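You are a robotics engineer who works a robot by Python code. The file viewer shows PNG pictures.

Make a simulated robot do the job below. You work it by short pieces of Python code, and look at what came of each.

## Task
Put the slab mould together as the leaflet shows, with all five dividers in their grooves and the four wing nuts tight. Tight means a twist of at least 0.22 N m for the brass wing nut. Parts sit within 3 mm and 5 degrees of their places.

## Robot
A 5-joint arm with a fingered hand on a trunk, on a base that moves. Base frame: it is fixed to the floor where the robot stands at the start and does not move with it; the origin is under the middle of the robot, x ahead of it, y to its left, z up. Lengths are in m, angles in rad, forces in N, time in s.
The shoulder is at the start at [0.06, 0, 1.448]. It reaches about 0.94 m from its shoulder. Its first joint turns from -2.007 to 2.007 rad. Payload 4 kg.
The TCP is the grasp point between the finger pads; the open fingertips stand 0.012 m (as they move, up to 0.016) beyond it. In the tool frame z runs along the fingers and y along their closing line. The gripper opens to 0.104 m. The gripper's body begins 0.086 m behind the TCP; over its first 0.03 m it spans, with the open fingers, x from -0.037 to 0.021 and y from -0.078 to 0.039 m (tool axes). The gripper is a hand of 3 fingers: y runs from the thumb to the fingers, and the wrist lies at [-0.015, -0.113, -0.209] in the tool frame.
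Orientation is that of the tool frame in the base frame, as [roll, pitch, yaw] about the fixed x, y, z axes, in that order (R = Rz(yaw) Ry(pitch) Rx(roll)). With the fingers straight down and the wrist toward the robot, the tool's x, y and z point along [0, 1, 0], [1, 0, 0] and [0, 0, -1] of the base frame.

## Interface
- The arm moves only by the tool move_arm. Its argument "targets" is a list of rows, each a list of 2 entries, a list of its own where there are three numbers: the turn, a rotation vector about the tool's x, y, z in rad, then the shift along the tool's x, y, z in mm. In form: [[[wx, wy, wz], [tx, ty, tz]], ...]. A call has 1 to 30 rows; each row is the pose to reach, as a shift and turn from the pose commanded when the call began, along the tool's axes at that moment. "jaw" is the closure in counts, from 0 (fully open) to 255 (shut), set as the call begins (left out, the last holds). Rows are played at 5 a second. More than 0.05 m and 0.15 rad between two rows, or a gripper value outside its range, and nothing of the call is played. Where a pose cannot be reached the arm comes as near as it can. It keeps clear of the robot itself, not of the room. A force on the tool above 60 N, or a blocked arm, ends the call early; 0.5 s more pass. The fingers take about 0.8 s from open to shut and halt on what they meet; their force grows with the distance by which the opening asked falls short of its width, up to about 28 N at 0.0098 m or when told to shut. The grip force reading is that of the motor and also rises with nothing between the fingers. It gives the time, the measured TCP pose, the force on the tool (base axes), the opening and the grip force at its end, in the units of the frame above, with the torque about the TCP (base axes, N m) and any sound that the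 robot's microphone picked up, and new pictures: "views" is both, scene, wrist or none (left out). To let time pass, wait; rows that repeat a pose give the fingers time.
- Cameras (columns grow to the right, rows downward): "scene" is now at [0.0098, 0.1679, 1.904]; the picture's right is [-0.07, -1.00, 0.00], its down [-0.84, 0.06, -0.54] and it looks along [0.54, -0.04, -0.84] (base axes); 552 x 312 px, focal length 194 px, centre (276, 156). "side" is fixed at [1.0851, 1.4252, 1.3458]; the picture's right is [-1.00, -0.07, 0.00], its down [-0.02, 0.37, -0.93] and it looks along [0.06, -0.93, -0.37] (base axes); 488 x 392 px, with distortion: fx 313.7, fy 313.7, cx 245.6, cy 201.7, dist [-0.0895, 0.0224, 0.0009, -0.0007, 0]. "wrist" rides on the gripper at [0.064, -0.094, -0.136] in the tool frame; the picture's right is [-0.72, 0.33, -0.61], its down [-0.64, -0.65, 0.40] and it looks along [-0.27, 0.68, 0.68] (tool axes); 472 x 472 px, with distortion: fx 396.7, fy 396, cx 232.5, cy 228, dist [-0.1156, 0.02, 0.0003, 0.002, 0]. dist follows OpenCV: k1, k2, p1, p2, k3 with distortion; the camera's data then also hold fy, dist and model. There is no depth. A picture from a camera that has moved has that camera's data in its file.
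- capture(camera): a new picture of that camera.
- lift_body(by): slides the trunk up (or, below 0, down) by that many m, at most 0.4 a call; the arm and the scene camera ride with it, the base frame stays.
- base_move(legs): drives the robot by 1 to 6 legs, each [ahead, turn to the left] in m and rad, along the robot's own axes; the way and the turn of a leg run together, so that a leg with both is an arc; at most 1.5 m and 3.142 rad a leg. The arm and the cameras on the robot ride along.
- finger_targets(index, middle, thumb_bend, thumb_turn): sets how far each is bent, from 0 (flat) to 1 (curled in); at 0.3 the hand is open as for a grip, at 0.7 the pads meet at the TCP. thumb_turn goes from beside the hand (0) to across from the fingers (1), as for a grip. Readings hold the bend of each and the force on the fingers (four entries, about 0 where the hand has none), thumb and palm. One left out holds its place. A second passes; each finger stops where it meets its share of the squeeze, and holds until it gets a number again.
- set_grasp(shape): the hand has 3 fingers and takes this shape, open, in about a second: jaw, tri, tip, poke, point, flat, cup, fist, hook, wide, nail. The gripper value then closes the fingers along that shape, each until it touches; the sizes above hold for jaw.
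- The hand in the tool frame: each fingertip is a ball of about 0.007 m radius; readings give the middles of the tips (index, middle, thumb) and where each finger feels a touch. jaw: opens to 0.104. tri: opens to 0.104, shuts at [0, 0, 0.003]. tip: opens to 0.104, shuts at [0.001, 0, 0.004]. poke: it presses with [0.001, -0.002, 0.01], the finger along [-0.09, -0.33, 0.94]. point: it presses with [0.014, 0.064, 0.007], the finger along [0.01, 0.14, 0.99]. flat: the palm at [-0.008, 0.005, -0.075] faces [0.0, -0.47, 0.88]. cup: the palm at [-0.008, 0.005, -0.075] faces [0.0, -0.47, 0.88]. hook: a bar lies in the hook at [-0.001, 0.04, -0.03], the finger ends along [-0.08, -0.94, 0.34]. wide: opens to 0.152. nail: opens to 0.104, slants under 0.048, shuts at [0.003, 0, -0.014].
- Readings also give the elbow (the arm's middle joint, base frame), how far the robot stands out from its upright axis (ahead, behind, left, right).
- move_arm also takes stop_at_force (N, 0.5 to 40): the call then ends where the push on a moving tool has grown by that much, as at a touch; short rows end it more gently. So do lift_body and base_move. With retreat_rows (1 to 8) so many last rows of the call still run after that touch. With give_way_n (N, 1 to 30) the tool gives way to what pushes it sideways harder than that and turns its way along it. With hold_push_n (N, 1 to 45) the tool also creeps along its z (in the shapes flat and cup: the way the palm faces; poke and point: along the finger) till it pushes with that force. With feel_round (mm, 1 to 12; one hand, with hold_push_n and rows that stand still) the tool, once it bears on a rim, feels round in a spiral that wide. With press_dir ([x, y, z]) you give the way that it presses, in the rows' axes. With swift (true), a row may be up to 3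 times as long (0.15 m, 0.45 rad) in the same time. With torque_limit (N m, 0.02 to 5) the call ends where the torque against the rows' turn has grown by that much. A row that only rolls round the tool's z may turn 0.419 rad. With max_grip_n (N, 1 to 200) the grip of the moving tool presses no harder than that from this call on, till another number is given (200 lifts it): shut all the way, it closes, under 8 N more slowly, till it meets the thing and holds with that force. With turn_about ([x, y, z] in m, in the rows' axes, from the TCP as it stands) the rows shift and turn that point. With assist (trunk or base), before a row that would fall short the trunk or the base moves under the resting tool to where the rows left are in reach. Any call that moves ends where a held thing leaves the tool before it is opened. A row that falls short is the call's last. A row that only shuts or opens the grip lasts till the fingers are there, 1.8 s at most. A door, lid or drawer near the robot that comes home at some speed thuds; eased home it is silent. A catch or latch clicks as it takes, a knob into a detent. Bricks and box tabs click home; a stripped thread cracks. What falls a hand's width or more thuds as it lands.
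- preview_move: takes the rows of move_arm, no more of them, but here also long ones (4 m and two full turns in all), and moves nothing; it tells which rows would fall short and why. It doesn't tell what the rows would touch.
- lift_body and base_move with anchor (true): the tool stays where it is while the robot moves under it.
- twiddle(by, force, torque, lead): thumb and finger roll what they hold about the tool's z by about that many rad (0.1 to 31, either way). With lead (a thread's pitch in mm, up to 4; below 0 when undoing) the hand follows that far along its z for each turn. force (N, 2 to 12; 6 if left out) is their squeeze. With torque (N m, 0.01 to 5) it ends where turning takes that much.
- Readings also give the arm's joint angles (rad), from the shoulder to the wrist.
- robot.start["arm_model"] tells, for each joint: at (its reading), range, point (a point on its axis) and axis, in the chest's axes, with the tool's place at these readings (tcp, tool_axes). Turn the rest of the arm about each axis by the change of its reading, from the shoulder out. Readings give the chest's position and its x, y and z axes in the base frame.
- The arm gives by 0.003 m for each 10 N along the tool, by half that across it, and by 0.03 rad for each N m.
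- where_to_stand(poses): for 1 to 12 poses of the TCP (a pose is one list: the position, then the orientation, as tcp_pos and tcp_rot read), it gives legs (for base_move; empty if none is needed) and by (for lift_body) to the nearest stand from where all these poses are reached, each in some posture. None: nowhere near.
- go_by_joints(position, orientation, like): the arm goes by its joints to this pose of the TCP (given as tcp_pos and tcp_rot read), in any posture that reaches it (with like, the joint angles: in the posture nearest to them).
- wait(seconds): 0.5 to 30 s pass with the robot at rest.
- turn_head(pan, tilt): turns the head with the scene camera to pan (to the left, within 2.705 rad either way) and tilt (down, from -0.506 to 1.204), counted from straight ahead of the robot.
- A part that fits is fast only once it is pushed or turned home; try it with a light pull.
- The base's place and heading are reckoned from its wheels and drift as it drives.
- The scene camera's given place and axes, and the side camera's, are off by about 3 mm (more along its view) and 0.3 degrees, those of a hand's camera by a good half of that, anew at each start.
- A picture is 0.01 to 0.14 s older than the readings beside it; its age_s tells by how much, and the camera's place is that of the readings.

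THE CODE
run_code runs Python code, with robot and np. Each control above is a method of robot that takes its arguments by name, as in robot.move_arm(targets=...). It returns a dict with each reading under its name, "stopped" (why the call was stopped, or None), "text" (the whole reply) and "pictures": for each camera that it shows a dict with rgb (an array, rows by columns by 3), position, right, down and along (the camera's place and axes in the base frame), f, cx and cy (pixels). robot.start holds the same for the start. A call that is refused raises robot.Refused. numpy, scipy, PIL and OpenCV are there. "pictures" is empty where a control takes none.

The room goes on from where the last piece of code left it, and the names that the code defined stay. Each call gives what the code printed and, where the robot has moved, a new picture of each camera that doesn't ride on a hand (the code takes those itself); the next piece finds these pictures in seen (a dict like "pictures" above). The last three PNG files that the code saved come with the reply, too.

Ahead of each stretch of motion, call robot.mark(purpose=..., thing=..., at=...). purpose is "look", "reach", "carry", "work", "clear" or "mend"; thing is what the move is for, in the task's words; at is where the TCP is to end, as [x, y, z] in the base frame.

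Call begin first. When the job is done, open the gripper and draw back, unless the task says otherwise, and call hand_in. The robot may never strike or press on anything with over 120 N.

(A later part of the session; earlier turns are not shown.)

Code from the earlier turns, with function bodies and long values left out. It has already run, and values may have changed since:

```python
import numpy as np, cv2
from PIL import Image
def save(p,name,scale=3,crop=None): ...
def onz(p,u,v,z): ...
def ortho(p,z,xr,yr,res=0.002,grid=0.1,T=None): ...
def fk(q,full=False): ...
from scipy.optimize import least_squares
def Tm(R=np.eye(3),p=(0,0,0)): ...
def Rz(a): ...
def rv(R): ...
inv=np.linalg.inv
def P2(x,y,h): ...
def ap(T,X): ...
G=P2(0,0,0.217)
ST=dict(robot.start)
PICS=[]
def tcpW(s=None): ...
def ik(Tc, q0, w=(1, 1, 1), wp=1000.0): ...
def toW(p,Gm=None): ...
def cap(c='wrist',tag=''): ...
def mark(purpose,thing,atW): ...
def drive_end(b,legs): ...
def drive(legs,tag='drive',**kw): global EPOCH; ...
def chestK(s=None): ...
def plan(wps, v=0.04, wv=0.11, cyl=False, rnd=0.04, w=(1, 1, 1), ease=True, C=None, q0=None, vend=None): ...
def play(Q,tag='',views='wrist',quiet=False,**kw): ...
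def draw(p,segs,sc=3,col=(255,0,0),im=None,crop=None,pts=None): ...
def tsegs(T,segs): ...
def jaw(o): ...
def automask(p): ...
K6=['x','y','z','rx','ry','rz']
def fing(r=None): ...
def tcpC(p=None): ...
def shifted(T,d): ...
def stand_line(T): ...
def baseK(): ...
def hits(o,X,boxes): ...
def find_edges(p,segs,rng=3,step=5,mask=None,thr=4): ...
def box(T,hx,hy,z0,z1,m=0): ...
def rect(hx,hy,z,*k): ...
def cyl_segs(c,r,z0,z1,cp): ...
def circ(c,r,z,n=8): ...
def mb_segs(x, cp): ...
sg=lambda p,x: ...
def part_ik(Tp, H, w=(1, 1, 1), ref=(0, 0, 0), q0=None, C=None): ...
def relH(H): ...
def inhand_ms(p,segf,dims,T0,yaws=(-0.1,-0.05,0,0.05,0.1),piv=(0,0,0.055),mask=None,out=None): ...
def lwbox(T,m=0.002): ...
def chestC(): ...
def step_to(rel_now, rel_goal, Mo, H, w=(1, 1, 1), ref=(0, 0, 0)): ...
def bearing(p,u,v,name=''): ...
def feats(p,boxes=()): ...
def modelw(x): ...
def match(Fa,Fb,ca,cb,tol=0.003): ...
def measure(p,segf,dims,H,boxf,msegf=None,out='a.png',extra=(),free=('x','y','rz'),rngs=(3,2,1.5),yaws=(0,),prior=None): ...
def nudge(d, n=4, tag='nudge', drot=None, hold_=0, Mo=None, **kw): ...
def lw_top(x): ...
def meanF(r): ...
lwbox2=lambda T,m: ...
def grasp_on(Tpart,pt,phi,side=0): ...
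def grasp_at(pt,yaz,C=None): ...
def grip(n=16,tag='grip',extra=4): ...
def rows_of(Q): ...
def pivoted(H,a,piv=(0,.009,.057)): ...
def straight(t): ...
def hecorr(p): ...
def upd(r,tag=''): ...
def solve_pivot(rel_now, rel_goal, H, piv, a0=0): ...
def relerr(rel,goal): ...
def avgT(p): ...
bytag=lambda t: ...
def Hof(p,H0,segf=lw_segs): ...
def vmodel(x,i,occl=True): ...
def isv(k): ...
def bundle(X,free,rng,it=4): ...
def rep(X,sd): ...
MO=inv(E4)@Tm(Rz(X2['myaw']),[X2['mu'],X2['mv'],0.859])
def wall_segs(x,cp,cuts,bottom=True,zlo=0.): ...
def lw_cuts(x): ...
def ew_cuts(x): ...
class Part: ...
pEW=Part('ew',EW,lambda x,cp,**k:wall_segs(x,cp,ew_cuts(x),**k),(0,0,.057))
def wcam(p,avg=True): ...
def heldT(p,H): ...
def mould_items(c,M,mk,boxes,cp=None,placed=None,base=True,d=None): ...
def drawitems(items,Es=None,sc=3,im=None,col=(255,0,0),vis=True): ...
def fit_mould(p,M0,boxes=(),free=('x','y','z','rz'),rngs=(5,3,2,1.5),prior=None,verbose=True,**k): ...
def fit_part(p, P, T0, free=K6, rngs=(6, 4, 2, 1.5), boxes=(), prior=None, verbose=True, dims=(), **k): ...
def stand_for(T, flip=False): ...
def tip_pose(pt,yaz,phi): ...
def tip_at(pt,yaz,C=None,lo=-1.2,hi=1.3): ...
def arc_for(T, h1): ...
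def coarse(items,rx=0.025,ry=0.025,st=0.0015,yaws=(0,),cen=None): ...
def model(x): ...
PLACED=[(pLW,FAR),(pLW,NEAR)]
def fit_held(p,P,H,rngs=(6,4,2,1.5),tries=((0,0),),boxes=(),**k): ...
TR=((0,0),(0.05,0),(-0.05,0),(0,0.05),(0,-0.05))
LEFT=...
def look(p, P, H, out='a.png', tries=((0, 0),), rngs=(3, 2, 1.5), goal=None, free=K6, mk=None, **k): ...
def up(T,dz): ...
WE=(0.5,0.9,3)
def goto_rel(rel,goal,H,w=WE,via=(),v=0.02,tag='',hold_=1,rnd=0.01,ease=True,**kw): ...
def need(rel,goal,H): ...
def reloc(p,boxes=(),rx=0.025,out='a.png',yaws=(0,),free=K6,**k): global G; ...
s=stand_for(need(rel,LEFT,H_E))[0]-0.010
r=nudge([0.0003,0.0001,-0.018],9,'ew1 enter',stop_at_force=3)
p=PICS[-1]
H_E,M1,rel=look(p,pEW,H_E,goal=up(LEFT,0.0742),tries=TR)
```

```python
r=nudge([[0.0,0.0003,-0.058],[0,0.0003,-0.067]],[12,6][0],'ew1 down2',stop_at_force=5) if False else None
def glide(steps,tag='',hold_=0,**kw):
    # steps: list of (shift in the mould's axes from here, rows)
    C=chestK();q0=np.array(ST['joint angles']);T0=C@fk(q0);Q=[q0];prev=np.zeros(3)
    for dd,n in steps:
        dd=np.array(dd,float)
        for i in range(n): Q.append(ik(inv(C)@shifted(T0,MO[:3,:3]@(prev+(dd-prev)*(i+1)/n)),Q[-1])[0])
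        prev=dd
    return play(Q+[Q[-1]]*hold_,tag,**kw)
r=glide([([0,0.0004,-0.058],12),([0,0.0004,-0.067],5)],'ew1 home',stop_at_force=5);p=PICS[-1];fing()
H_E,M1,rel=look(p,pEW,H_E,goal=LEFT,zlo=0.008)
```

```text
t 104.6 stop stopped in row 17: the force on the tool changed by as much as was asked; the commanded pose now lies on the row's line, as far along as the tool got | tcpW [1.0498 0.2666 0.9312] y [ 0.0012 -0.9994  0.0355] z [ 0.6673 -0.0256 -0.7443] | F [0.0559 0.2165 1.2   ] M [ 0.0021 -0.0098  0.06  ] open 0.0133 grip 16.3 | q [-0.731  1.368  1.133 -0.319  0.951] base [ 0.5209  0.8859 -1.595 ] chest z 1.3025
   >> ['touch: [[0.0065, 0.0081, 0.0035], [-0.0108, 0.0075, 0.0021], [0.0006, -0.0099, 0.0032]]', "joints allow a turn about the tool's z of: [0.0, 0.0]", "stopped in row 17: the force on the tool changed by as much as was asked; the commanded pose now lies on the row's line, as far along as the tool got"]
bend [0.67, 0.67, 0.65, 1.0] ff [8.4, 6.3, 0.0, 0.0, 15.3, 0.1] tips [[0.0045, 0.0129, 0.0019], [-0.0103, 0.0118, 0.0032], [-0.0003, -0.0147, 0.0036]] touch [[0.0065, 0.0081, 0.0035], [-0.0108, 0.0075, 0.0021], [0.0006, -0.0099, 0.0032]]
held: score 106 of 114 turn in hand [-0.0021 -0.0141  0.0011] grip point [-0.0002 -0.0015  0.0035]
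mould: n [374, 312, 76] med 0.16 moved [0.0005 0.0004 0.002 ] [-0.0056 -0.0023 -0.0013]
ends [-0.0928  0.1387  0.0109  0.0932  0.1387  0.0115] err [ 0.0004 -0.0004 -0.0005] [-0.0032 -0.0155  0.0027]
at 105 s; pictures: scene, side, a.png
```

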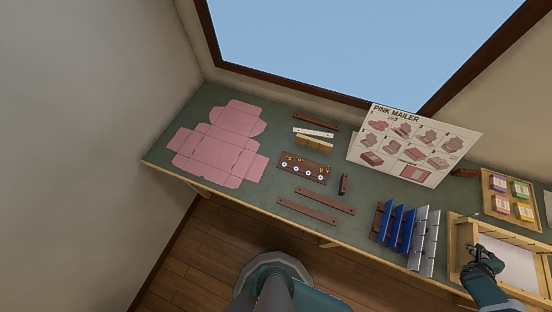

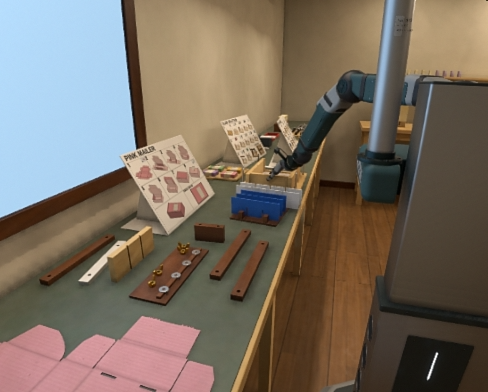

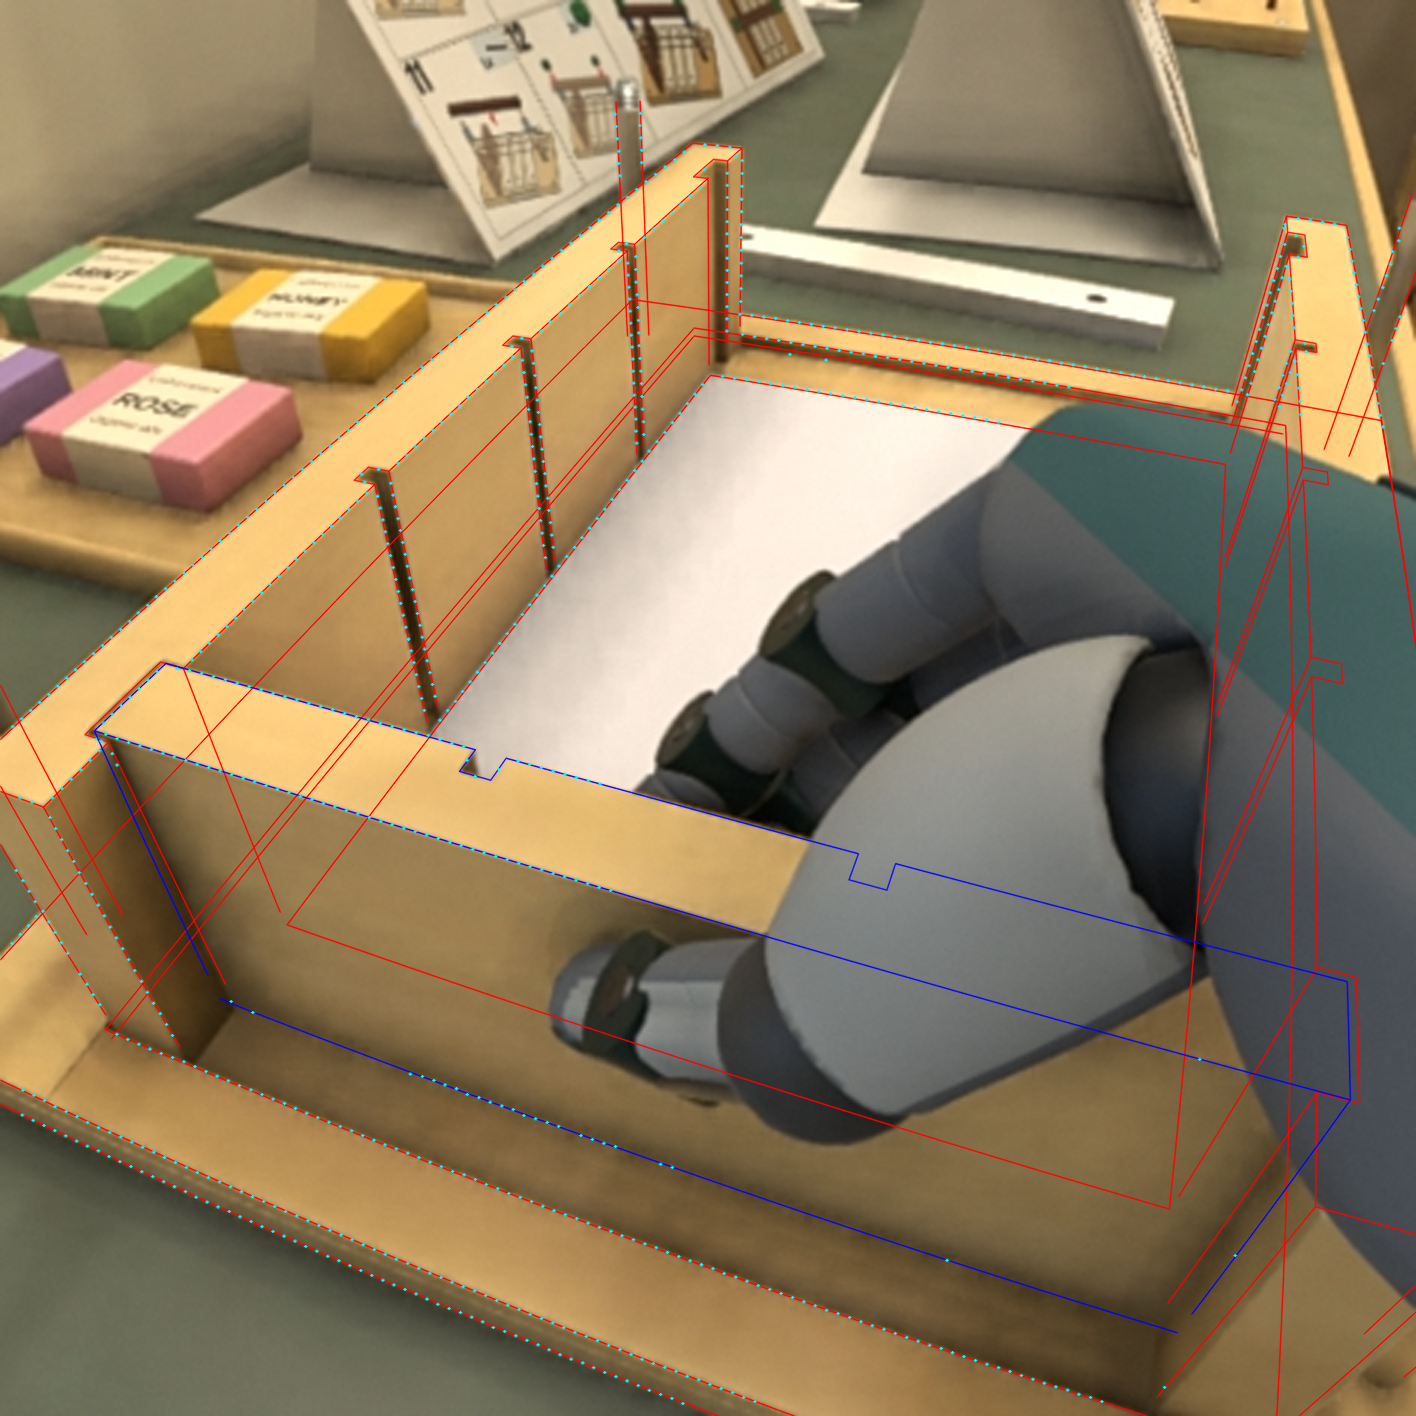

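```python
LEFT=Tm(Rz(np.pi/2),[0,0.1384,0.0117]);PLACED.append((pEW,LEFT))
def release(o=0.046,path=([0,0,0.05],[0,0,0.14]),tag='clear',thing='',pre=3,v=0.04):
    T=tcpW();mark('clear',thing,T[:3,3]+np.array(path[-1]));Q=plan([shifted(T,d) for d in path],v=v,rnd=0.02)
    return play([Q[0]]*pre+Q,tag,jaw=jaw(o))
r=release(thing='end wall (first)',path=([0,0,0.05],[-0.01,0.02,0.15]));P_d=PICS[-1]
S3=toW(cap('scene'));D3=toW(cap('side'))
im=ortho(S3,0.859,(0.8,1.55),(0.2,1.35),0.0007,0.05);Image.fromarray(im).save('a.png')
save(S3,'b.png',6,(180,190,420,312))
```

```text
t 107.7 stop None | tcpW [1.0403 0.2866 1.0797] y [ 0.0031 -0.9996  0.0286] z [ 0.6709 -0.0191 -0.7413] | F [-0.3283 -0.3771  0.4   ] M [-0.0056 -0.0217  0.01  ] open 0.0449 grip 0.1 | q [-0.738  0.965  1.463 -0.244  0.96 ] base [ 0.5209  0.8859 -1.595 ] chest z 1.3026
   >> ["joints allow a turn about the tool's z of: [0.0, 0.0]"]
at 108 s; pictures: scene, side, a.png, b.png
```

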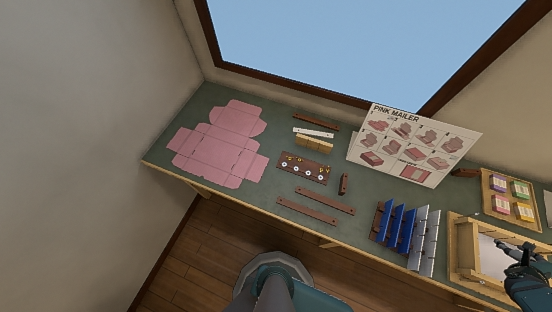

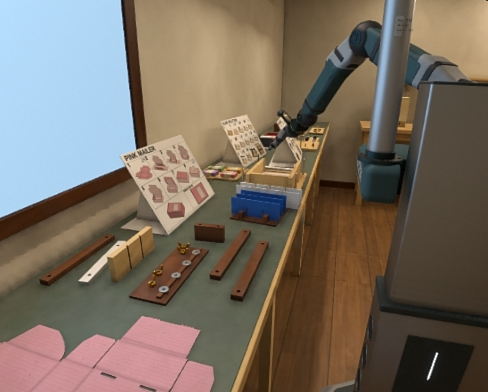

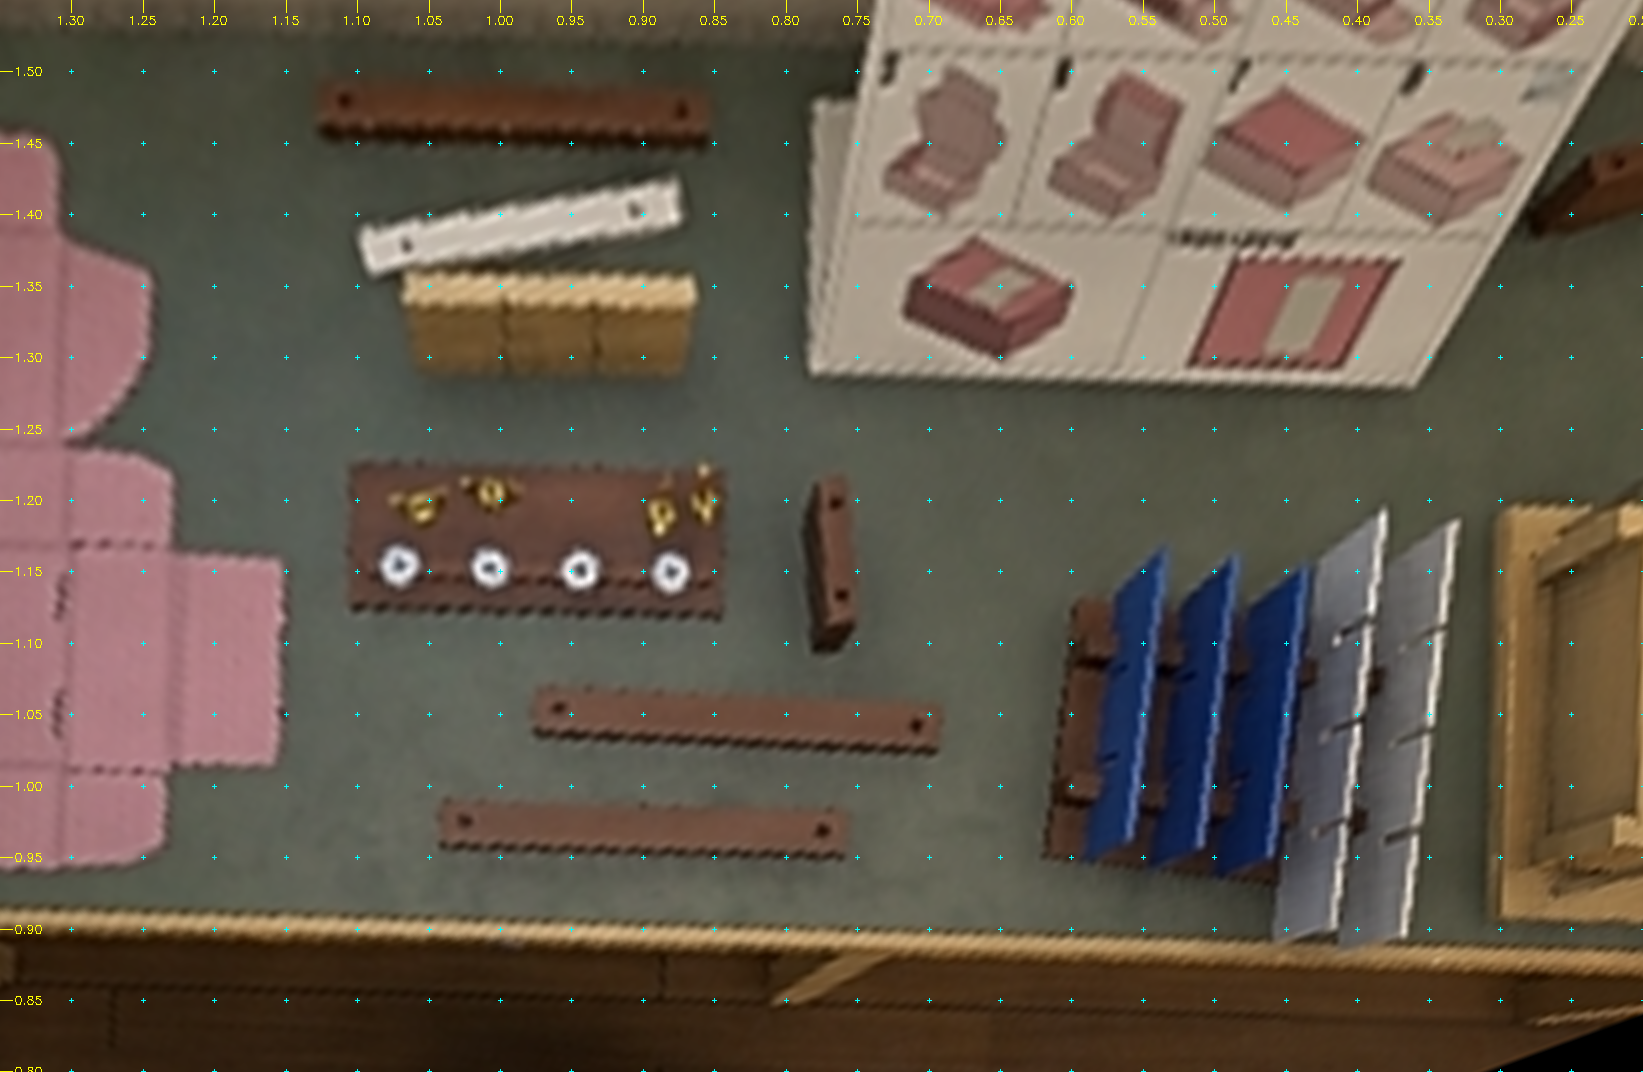

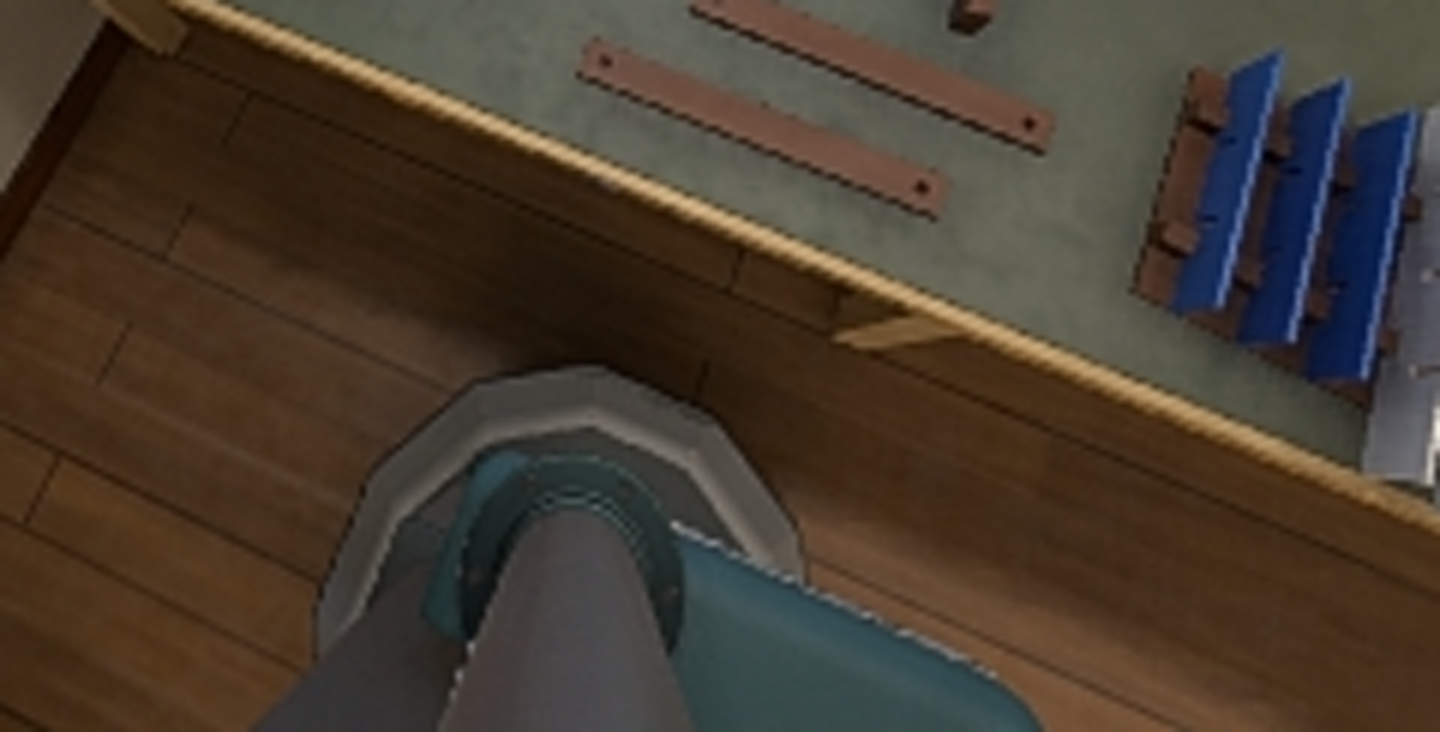

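```python
k6=lambda u,v:(S3,180+(u+.5)/6-.5,190+(v+.5)/6-.5)
print('leg foot',[onz(*k6(u,v),0.0) for u,v in[(832,340),(858,350),(850,322)]])
Bi=inv(P2(*baseK()))
for z in(0.12,0.18):
    print(z,np.array([ap(Bi,onz(*k6(u,v),z))[:2] for u,v in[(318,655),(316,600),(368,478),(468,383),(592,364),(715,410),(797,525),(806,580)]]).T)
print('chest shelf',[ap(Bi,onz(*k6(u,v),1.17)) for u,v in[(672,522),(985,675),(1040,725)]])
print([ (onz(toW(PICS[0]),u,v,0)) for u,v in[(241.5,173.5),(246.5,173.5),(336.5,186),(341.5,187)]])
EW2=Tm(Rz(-0.015),[1.297,0.962,0.859]);RIGHT=Tm(Rz(-np.pi/2),[0,-0.1375,0.0117])
for phi in np.radians([28,32,35,38,42]):
    Tg=tip_pose(ap(EW2,[0,0,0.056]),-0.015,phi);w_,d=stand_line(Tg);Tp=MO@RIGHT@inv(EW2)@Tg;w2,d2=stand_line(Tp)
    for zc in(1.30,1.22):
        dm=np.sqrt(0.685**2-(zc-w_[2])**2);s=w_[:2]-dm*d;dm2=np.sqrt(0.68**2-(zc-w2[2])**2);s2=w2[:2]-dm2*d2
        print('%.0f zc %.2f pick shoulder'%(np.degrees(phi),zc),s,'az %.1f'%np.degrees(np.arctan2(d[1],d[0])),'| place shoulder',s2,'az %.1f'%np.degrees(np.arctan2(d2[1],d2[0])))
```

```text
leg foot [array([0.934 , 0.6617, 0.    ]), array([0.9344, 0.6254, 0.    ]), array([0.9645, 0.6442, 0.    ])]
0.12 [[-0.262  -0.2884 -0.2867 -0.2159 -0.079   0.0819  0.2118  0.2375]
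 [-0.1287 -0.0828  0.0502  0.1892  0.2664  0.2747  0.1953  0.1463]]
0.18 [[-0.2555 -0.2809 -0.2792 -0.211  -0.0791  0.0758  0.201   0.2257]
 [-0.1154 -0.0712  0.0569  0.1907  0.2651  0.2732  0.1966  0.1495]]
chest shelf [array([-0.0279,  0.2002,  1.17  ]), array([0.1081, 0.197 , 1.17  ]), array([0.1322, 0.1891, 1.17  ])]
[array([0.9117, 0.6898, 0.    ]), array([0.9197, 0.6351, 0.    ]), array([ 0.9128, -0.3466,  0.    ]), array([ 0.9089, -0.3988,  0.    ])]
28 zc 1.30 pick shoulder [0.6219 0.5133] az 31.1 | place shoulder [0.6024 0.6692] az -59.3
28 zc 1.22 pick shoulder [0.6048 0.5031] az 31.1 | place shoulder [0.5929 0.6851] az -59.3
32 zc 1.30 pick shoulder [0.6435 0.4719] az 34.3 | place shoulder [0.5608 0.648 ] az -56.1
32 zc 1.22 pick shoulder [0.6262 0.4601] az 34.3 | place shoulder [0.5498 0.6642] az -56.1
35 zc 1.30 pick shoulder [0.6594 0.4443] az 36.4 | place shoulder [0.5331 0.6324] az -53.9
35 zc 1.22 pick shoulder [0.6419 0.4314] az 36.4 | place shoulder [0.5211 0.6489] az -53.9
38 zc 1.30 pick shoulder [0.6748 0.4197] az 38.4 | place shoulder [0.5083 0.6173] az -52.0
38 zc 1.22 pick shoulder [0.657  0.4056] az 38.4 | place shoulder [0.4952 0.6341] az -52.0
42 zc 1.30 pick shoulder [0.6944 0.391 ] az 40.7 | place shoulder [0.4794 0.598 ] az -49.6
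42 zc 1.22 pick shoulder [0.6761 0.3752] az 40.7 | place shoulder [0.4647 0.6154] az -49.6
at 108 s; pictures: none, as the robot has not moved
```

```python
LEG=np.array([[0.915,0.622],[0.915,0.68],[0.97,0.622],[0.97,0.68],[0.91,-0.345],[0.91,-0.40],[0.96,-0.345]])
OUT=np.array([[0.295*np.cos(a),0.295*np.sin(a)] for a in np.arange(0,6.28,0.1)]+[[x_,s*0.328] for s in(-1,1) for x_ in(-0.09,-0.045,0,0.045,0.09)])
def sweep(legs,b0=None,n=8):
    b=baseK() if b0 is None else b0;out=[]
    for lg in legs:
        out+=[drive_end(b,[[lg[0]*f,lg[1]*f]]) for f in np.linspace(0,1,n+1)[1:]];b=out[-1]
    return np.array(out)
def clearance(bs):
    return min(np.linalg.norm((OUT@Rz(b[2])[:2,:2].T+b[:2])[:,None]-LEG[None],axis=2).min() for b in bs)
def both(Tg,Tp):
    w1,d1=stand_line(Tg);w2,d2=stand_line(Tp);s=np.linalg.solve(np.array([d1,-d2]).T,(w1-w2)[:2]);return w1[:2]-s[0]*d1,s
Tg=tip_pose(ap(EW2,[0,0,0.056]),-0.015,np.radians(33.5));Tp=MO@RIGHT@inv(EW2)@Tg;sh,s=both(Tg,Tp);print(sh,s)
h=-0.15;tgt=np.array([sh[0]-0.06*np.cos(h),sh[1]-0.06*np.sin(h),h]);b0=baseK()
x=least_squares(lambda x:drive_end(b0,[[x[0],0],[x[1],h-b0[2]]])[:2]-tgt[:2],[0.3,0.15]).x;legs=[[x[0],0],[x[1],h-b0[2]]];bs=sweep(legs);print(legs,tgt,clearance(bs))
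Cn=P2(*tgt);Cn[2,3]=chestK()[2,3];w_,d=stand_line(Tg)
qg=ik(inv(Cn)@Tg,ST['joint angles'])[0];qp=ik(inv(Cn)@Tp,[0.9,1.3,0,1.8,0,-0.7,0.85]);print(qg,qp)
qr,e,er=ik(inv(Cn)@shifted(Tg,[-0.17*d[0],-0.17*d[1],0.165]),qg);print(qr,e)
print(np.array([(P2(*b)@Tm(p=[0,0,Cn[2,3]])@fk(qr))[:3,3] for b in bs]).T)
```

```text
[0.6668 0.4685] [0.6313 0.439 ]
[[np.float64(0.299303466912206), 0], [np.float64(0.15651149766926678), np.float64(1.442056501904659)]] [ 0.6074  0.4775 -0.15  ] 0.044943831243577974
[-0.7674  1.4959  0.      0.8001  0.      0.0036  0.8329] (array([ 0.8095,  1.0782,  0.    ,  1.818 ,  0.    , -0.5967,  0.833 ]), np.float64(1.7054936560134814e-10), array([ 0.0001,  0.0001, -0.0001]))
[-0.7674  0.7105  0.      1.9006  0.     -0.3115  0.833 ] 1.607900484931344e-10
[[0.9727 0.9719 0.9711 0.9703 0.9695 0.9687 0.9679 0.9671 1.0503 1.1196 1.1728 1.2082 1.2247 1.2217 1.1994 1.1583]
 [0.352  0.3146 0.2772 0.2398 0.2024 0.165  0.1276 0.0901 0.1597 0.2431 0.3376 0.44   0.5472 0.6555 0.7616 0.862 ]
 [1.0825 1.0825 1.0825 1.0825 1.0825 1.0825 1.0825 1.0825 1.0825 1.0825 1.0825 1.0825 1.0825 1.0825 1.0825 1.0825]]
at 108 s; pictures: none, as the robot has not moved
```

```python
mark('reach','end wall (second)',Tg[:3,3])
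r=play(plan([qr],v=0.045),'retract',views=None)
r=drive(legs,'to ew2');print(r['text'].split('\n')[-1],baseK(),tgt)
r=upd(robot.turn_head(pan=0.15,tilt=1.05),'head');save(r['pictures']['scene'],'b.png',3)
p=cap();c=wcam(p);Image.fromarray(draw(c,tsegs(EW2,pEW.segs(ap(inv(EW2),c['position']))),3)).save('a.png')
```

```text
t 109.3 stop None | tcpW [0.9736 0.3884 1.0858] y [ 0.1134 -0.9935  0.0005] z [ 0.5487  0.0622 -0.8337] | F [0.3911 0.0838 0.2   ] M [-0.0237  0.0154 -0.01  ] open 0.0449 grip 0.1 | q [-0.766  0.707  1.901 -0.309  0.831] base [ 0.5209  0.8859 -1.595 ] chest z 1.3026
   >> ["joints allow a turn about the tool's z of: [0.0, 0.0]"]
t 115.0 stop None | tcpW [1.14   0.8812 1.0859] y [ 0.9997  0.0245 -0.0005] z [-0.0139  0.5504 -0.8348] | F [ 0.4261  0.3981 -0.3   ] M [-0.0035 -0.0314 -0.03  ] open 0.0449 grip 0.0 | q [-0.766  0.705  1.899 -0.305  0.831] base [ 0.5995  0.4725 -0.11  ] chest z 1.3036
head pan, tilt: [1.948, 1.1] [ 0.6035  0.4754 -0.1105] [ 0.6074  0.4775 -0.15  ]
at 117 s; pictures: scene, side, b.png, a.png
```

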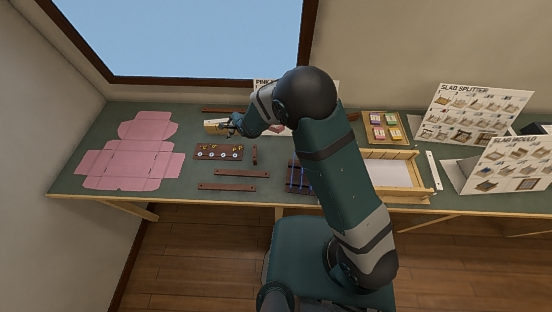

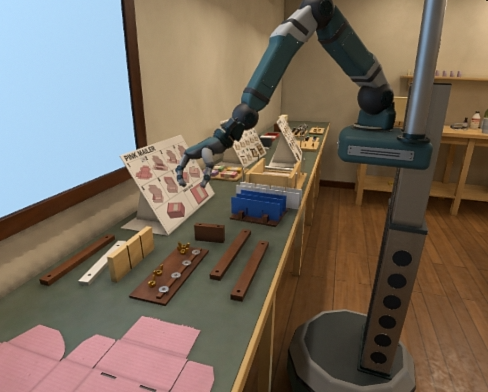

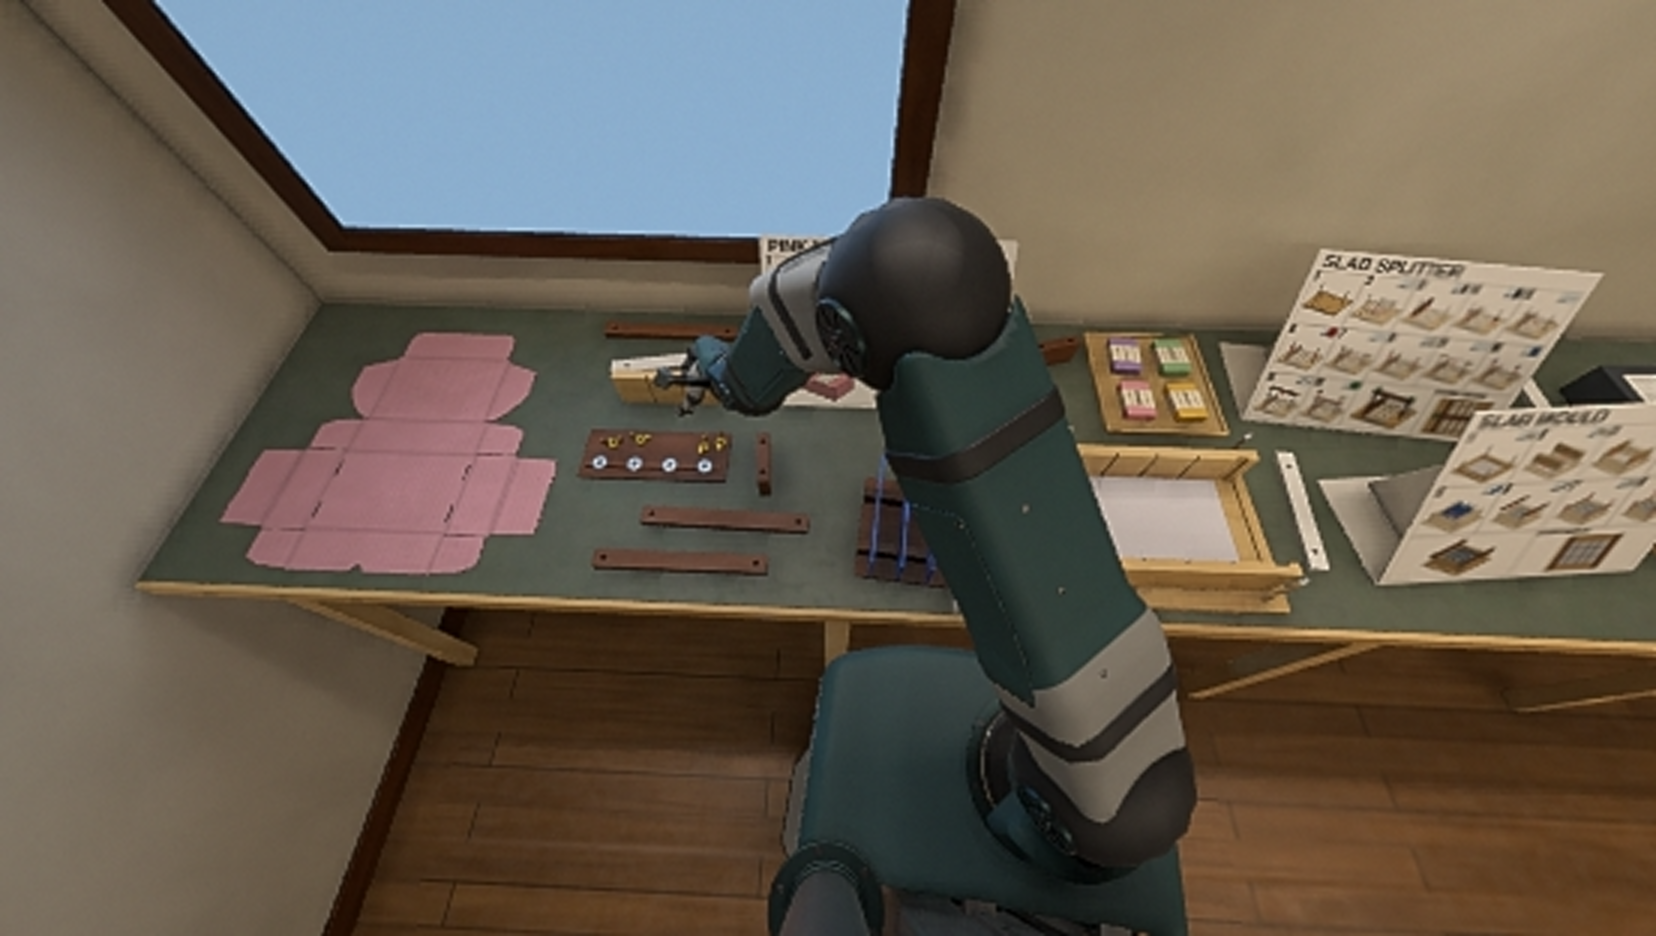

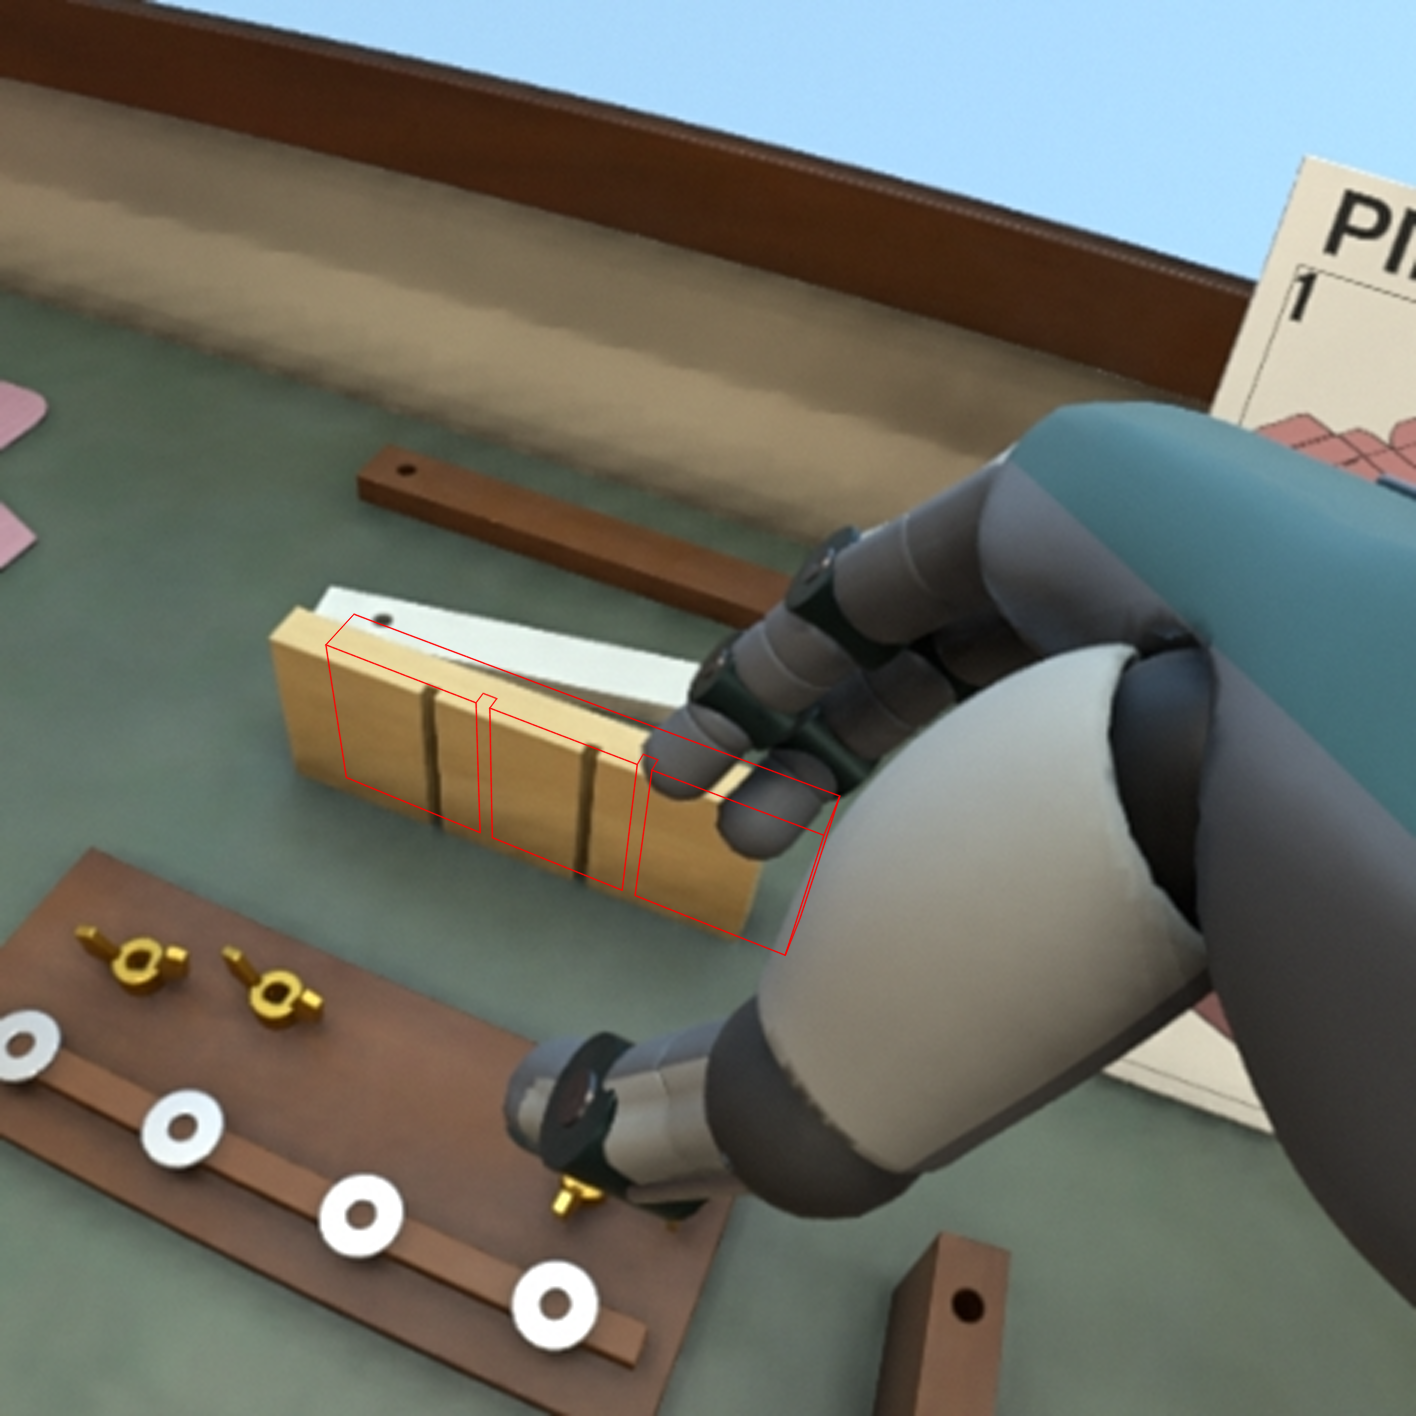

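```python
P_t1=p
def find_part(p,P,T0,r=0.035,yaws=(-0.06,-0.03,0,0.03,0.06),boxes=(),**k):
    c=wcam(p);it=[(c,tsegs(T0,P.segs(ap(inv(T0),c['position']),**k)),(automask(p),list(boxes)))];D,b=coarse(it,r,r,0.002,yaws,cen=T0[:3,3])
    T1,it,Es,x,sc=fit_part(p,P,D@T0,free=('x','y','z','rz'),prior={'z':(0,0.0015)},boxes=boxes,**k);print('found',T1[:3,3],rv(T1[:3,:3])[2],'score',sc,len(Es[0]));return T1,it,Es
EW2,it,Es=find_part(p,pEW,EW2)
Tg,phi=tip_at(ap(EW2,[0,0,0.056]),rv(EW2[:3,:3])[2]);print(np.degrees(phi),ik(inv(chestK())@Tg,ST['joint angles']))
r=play(plan([shifted(Tg,[-0.03,-0.02,0.10]),shifted(Tg,[0,0,0.04])],v=0.04),'ew2 pre');p=PICS[-1];P_t2=p
T1,it,Es,x,sc=fit_part(p,pEW,EW2,free=('x','y','z','rz'));print(T1[:3,3],rv(T1[:3,:3]),sc);Image.fromarray(drawitems(it,Es)).save('a.png')
```

```text
n [139] median |res| 0.08 px x=-0.0005(0.0003) y=-0.0008(0.0002) z=0.0018(0.0004) rz=-0.0058(0.0014)
found [1.2915 0.9802 0.8608] 0.0092208395179866 score 131 139
33.133881470205054 (array([-0.7494,  1.5419,  0.    ,  0.698 ,  0.    ,  0.0634,  0.826 ]), np.float64(1.0697830727373755e-10), array([ 0.0001,  0.0001, -0.    ]))
t 119.3 stop None | tcpW [1.2919 0.9795 0.9586] y [ 0.9999  0.0114 -0.0003] z [-0.0065  0.5446 -0.8386] | F [ 0.1258  0.8451 -0.3   ] M [-0.021  -0.0454  0.01  ] open 0.0449 grip 0.0 | q [-0.749  1.421  0.822  0.061  0.824] base [ 0.5994  0.4725 -0.11  ] chest z 1.3036
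   >> ["joints allow a turn about the tool's z of: [0.0, 0.0]"]
n [240] median |res| 0.08 px x=-0.0013(0.0000) y=-0.0006(0.0000) z=-0.0009(0.0001) rz=0.0000(0.0004)
[1.2902 0.9796 0.8599] [0.     0.     0.0092] 214
at 119 s; pictures: scene, side, a.png
```

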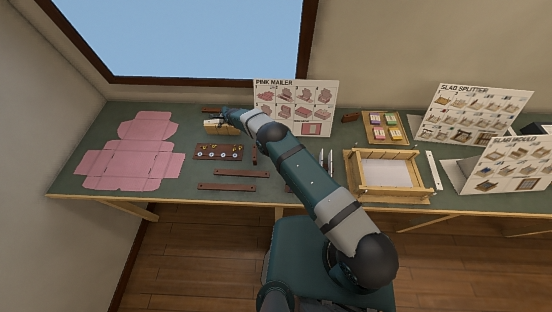

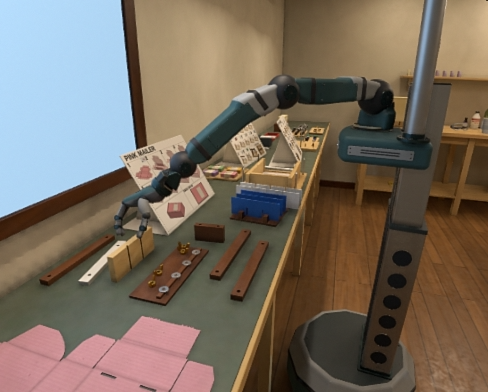

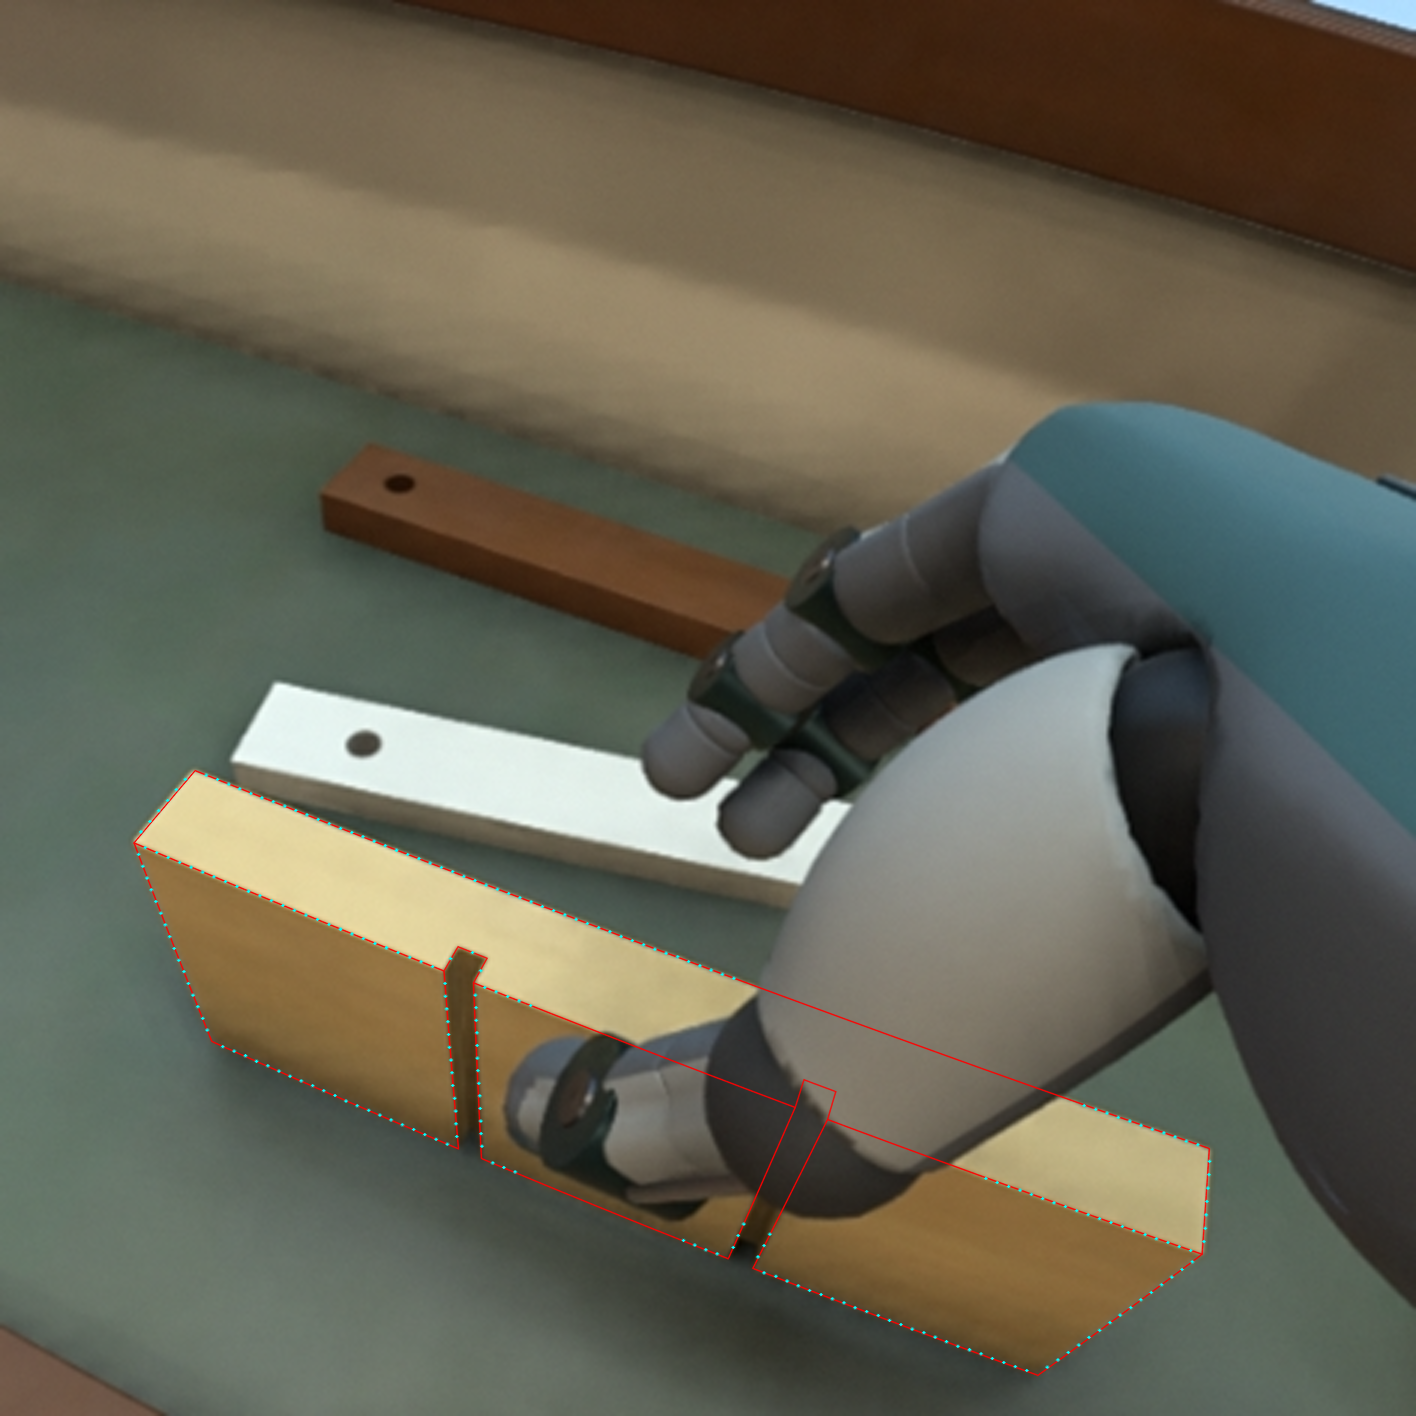

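```python
EW2=T1
Tg,phi=tip_at(ap(EW2,[0,0,0.056]),rv(EW2[:3,:3])[2])
r=play(plan([Tg],v=0.025),'ew2 down',views=None)
r=grip(16,'ew2 grip');H=inv(tcpW())@EW2
if ST['finger forces'][4]>8:
    mark('carry','end wall (second)',ap(MO,[0,-0.138,0.07]))
    w_,d=stand_line(Tg);T=tcpW()
    r=play(plan([shifted(T,[-0.02*d[0],-0.02*d[1],0.075]),shifted(T,[-0.24*d[0],-0.24*d[1],0.15])],v=0.045,rnd=0.06),'ew2 lift');fing();p=PICS[-1];P_t3=p
    H_E,it,Es=fit_held(p,pEW,H,tries=TR);Image.fromarray(drawitems(it,Es)).save('a.png')
    sh=ap(chestK(),[.06,0,0]);MOe=Tm(p=sh)@Tm(Rz(0.025))@Tm(p=-sh)@MO
    Tp=MOe@RIGHT@inv(H_E);print(stand_for(Tp)[:2],np.hypot(*(tcpW()[:2,3]-sh[:2])))
    qq=part_ik(MOe@Tm(p=[0,0.0,0.125])@RIGHT,H_E,(1,1,1),q0=np.array([0.8,1,0,1.8,0,-0.6,0.83]));print(qq)
    Q=plan([qq[0]],v=0.047,wv=0.14,cyl=True);C=chestK();print(len(Q),np.array([ap(C@fk(q)@H_E,[[0,.093,0],[0,-.093,0]]).ravel() for q in Q[::3]]))
```

```text
t 120.5 stop None | tcpW [1.2893 0.9772 0.9177] y [ 0.9999  0.0116 -0.0022] z [-0.0081  0.5446 -0.8386] | F [ 0.5587 -0.6985 -0.5   ] M [ 0.    0.   -0.02] open 0.0449 grip 0.0 | q [-0.749  1.529  0.726  0.049  0.824] base [ 0.5994  0.4725 -0.11  ] chest z 1.3036
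   >> ["joints allow a turn about the tool's z of: [0.0, 0.0]"]
   >> ['mean force: [0.37, 0.23, 0.1]', 'touch: [[0.006, 0.0081, 0.0041], [-0.0113, 0.0079, 0.0035], [0.0007, -0.0098, 0.0026]]', "joints allow a turn about the tool's z of: [0.0, 0.0]"]
bend [0.67, 0.66, 0.64, 1.0] ff [10.2, 4.3, 0.0, 0.0, 14.2, 0.0] tips [[0.0055, 0.0121, 0.0046], [-0.0112, 0.0137, 0.004], [0.0001, -0.0154, 0.0028]] touch [[0.006, 0.0081, 0.0041], [-0.0113, 0.0079, 0.0035], [0.0007, -0.0098, 0.0026]]
t 122.5 stop None | tcpW [1.2892 0.9771 0.9176] y [ 0.9999  0.0116 -0.0022] z [-0.0081  0.5446 -0.8386] | F [ 0.7613  0.2653 -0.1   ] M [ 0.0293  0.0063 -0.02  ] open 0.014 grip 16.5 | q [-0.749  1.529  0.726  0.049  0.824] base [ 0.5994  0.4725 -0.11  ] chest z 1.3036
t 124.9 stop None | tcpW [1.096  0.8341 1.0687] y [ 1.      0.0087 -0.0038] z [-0.008   0.5455 -0.8381] | F [ 0.0069 -0.5099 -2.4   ] M [-0.03    0.0447  0.03  ] open 0.0133 grip 16.3 | q [-0.749  0.648  2.117 -0.459  0.829] base [ 0.5994  0.4725 -0.11  ] chest z 1.3036
   >> ['touch: [[0.0044, 0.0081, 0.0039], [-0.0114, 0.0084, 0.0029], [0.0001, -0.0105, 0.0035]]', "joints allow a turn about the tool's z of: [0.0, 0.0]"]
bend [0.66, 0.66, 0.64, 1.0] ff [9.7, 4.7, 0.0, 0.1, 14.3, 0.0] tips [[0.0055, 0.0121, 0.0046], [-0.0108, 0.013, 0.0028], [0.0001, -0.0154, 0.0028]] touch [[0.0044, 0.0081, 0.0039], [-0.0114, 0.0084, 0.0029], [0.0001, -0.0105, 0.0035]]
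held: score 191 of 220 turn in hand [-0.0199 -0.0045  0.0148] grip point [ 0.0016 -0.002   0.0021]
(np.float64(0.0022991521913142605), np.float64(0.4393348737846859)) 0.567046490562315
(array([ 0.822 ,  0.7539,  0.    ,  1.9587,  0.    , -0.4143,  0.8523]), array([-0., -0.,  0.]), array([0.0012, 0.0009, 0.0015]))
24 [[1.0923 0.9286 1.0093 1.0962 0.7427 1.0125]
 [1.1664 0.8539 1.0078 1.1394 0.6699 1.0107]
 [1.2461 0.7334 1.0059 1.1783 0.5602 1.0083]
 [1.2971 0.5966 1.004  1.1919 0.4432 1.0059]
 [1.3161 0.4505 1.0021 1.1791 0.3248 1.0034]
 [1.3016 0.3024 1.0001 1.1397 0.2108 1.001 ]
 [1.2536 0.1601 0.9982 1.0752 0.1074 0.9986]
 [1.1785 0.0367 0.9964 0.993  0.0237 0.9963]]
at 125 s; pictures: scene, side, a.png
```

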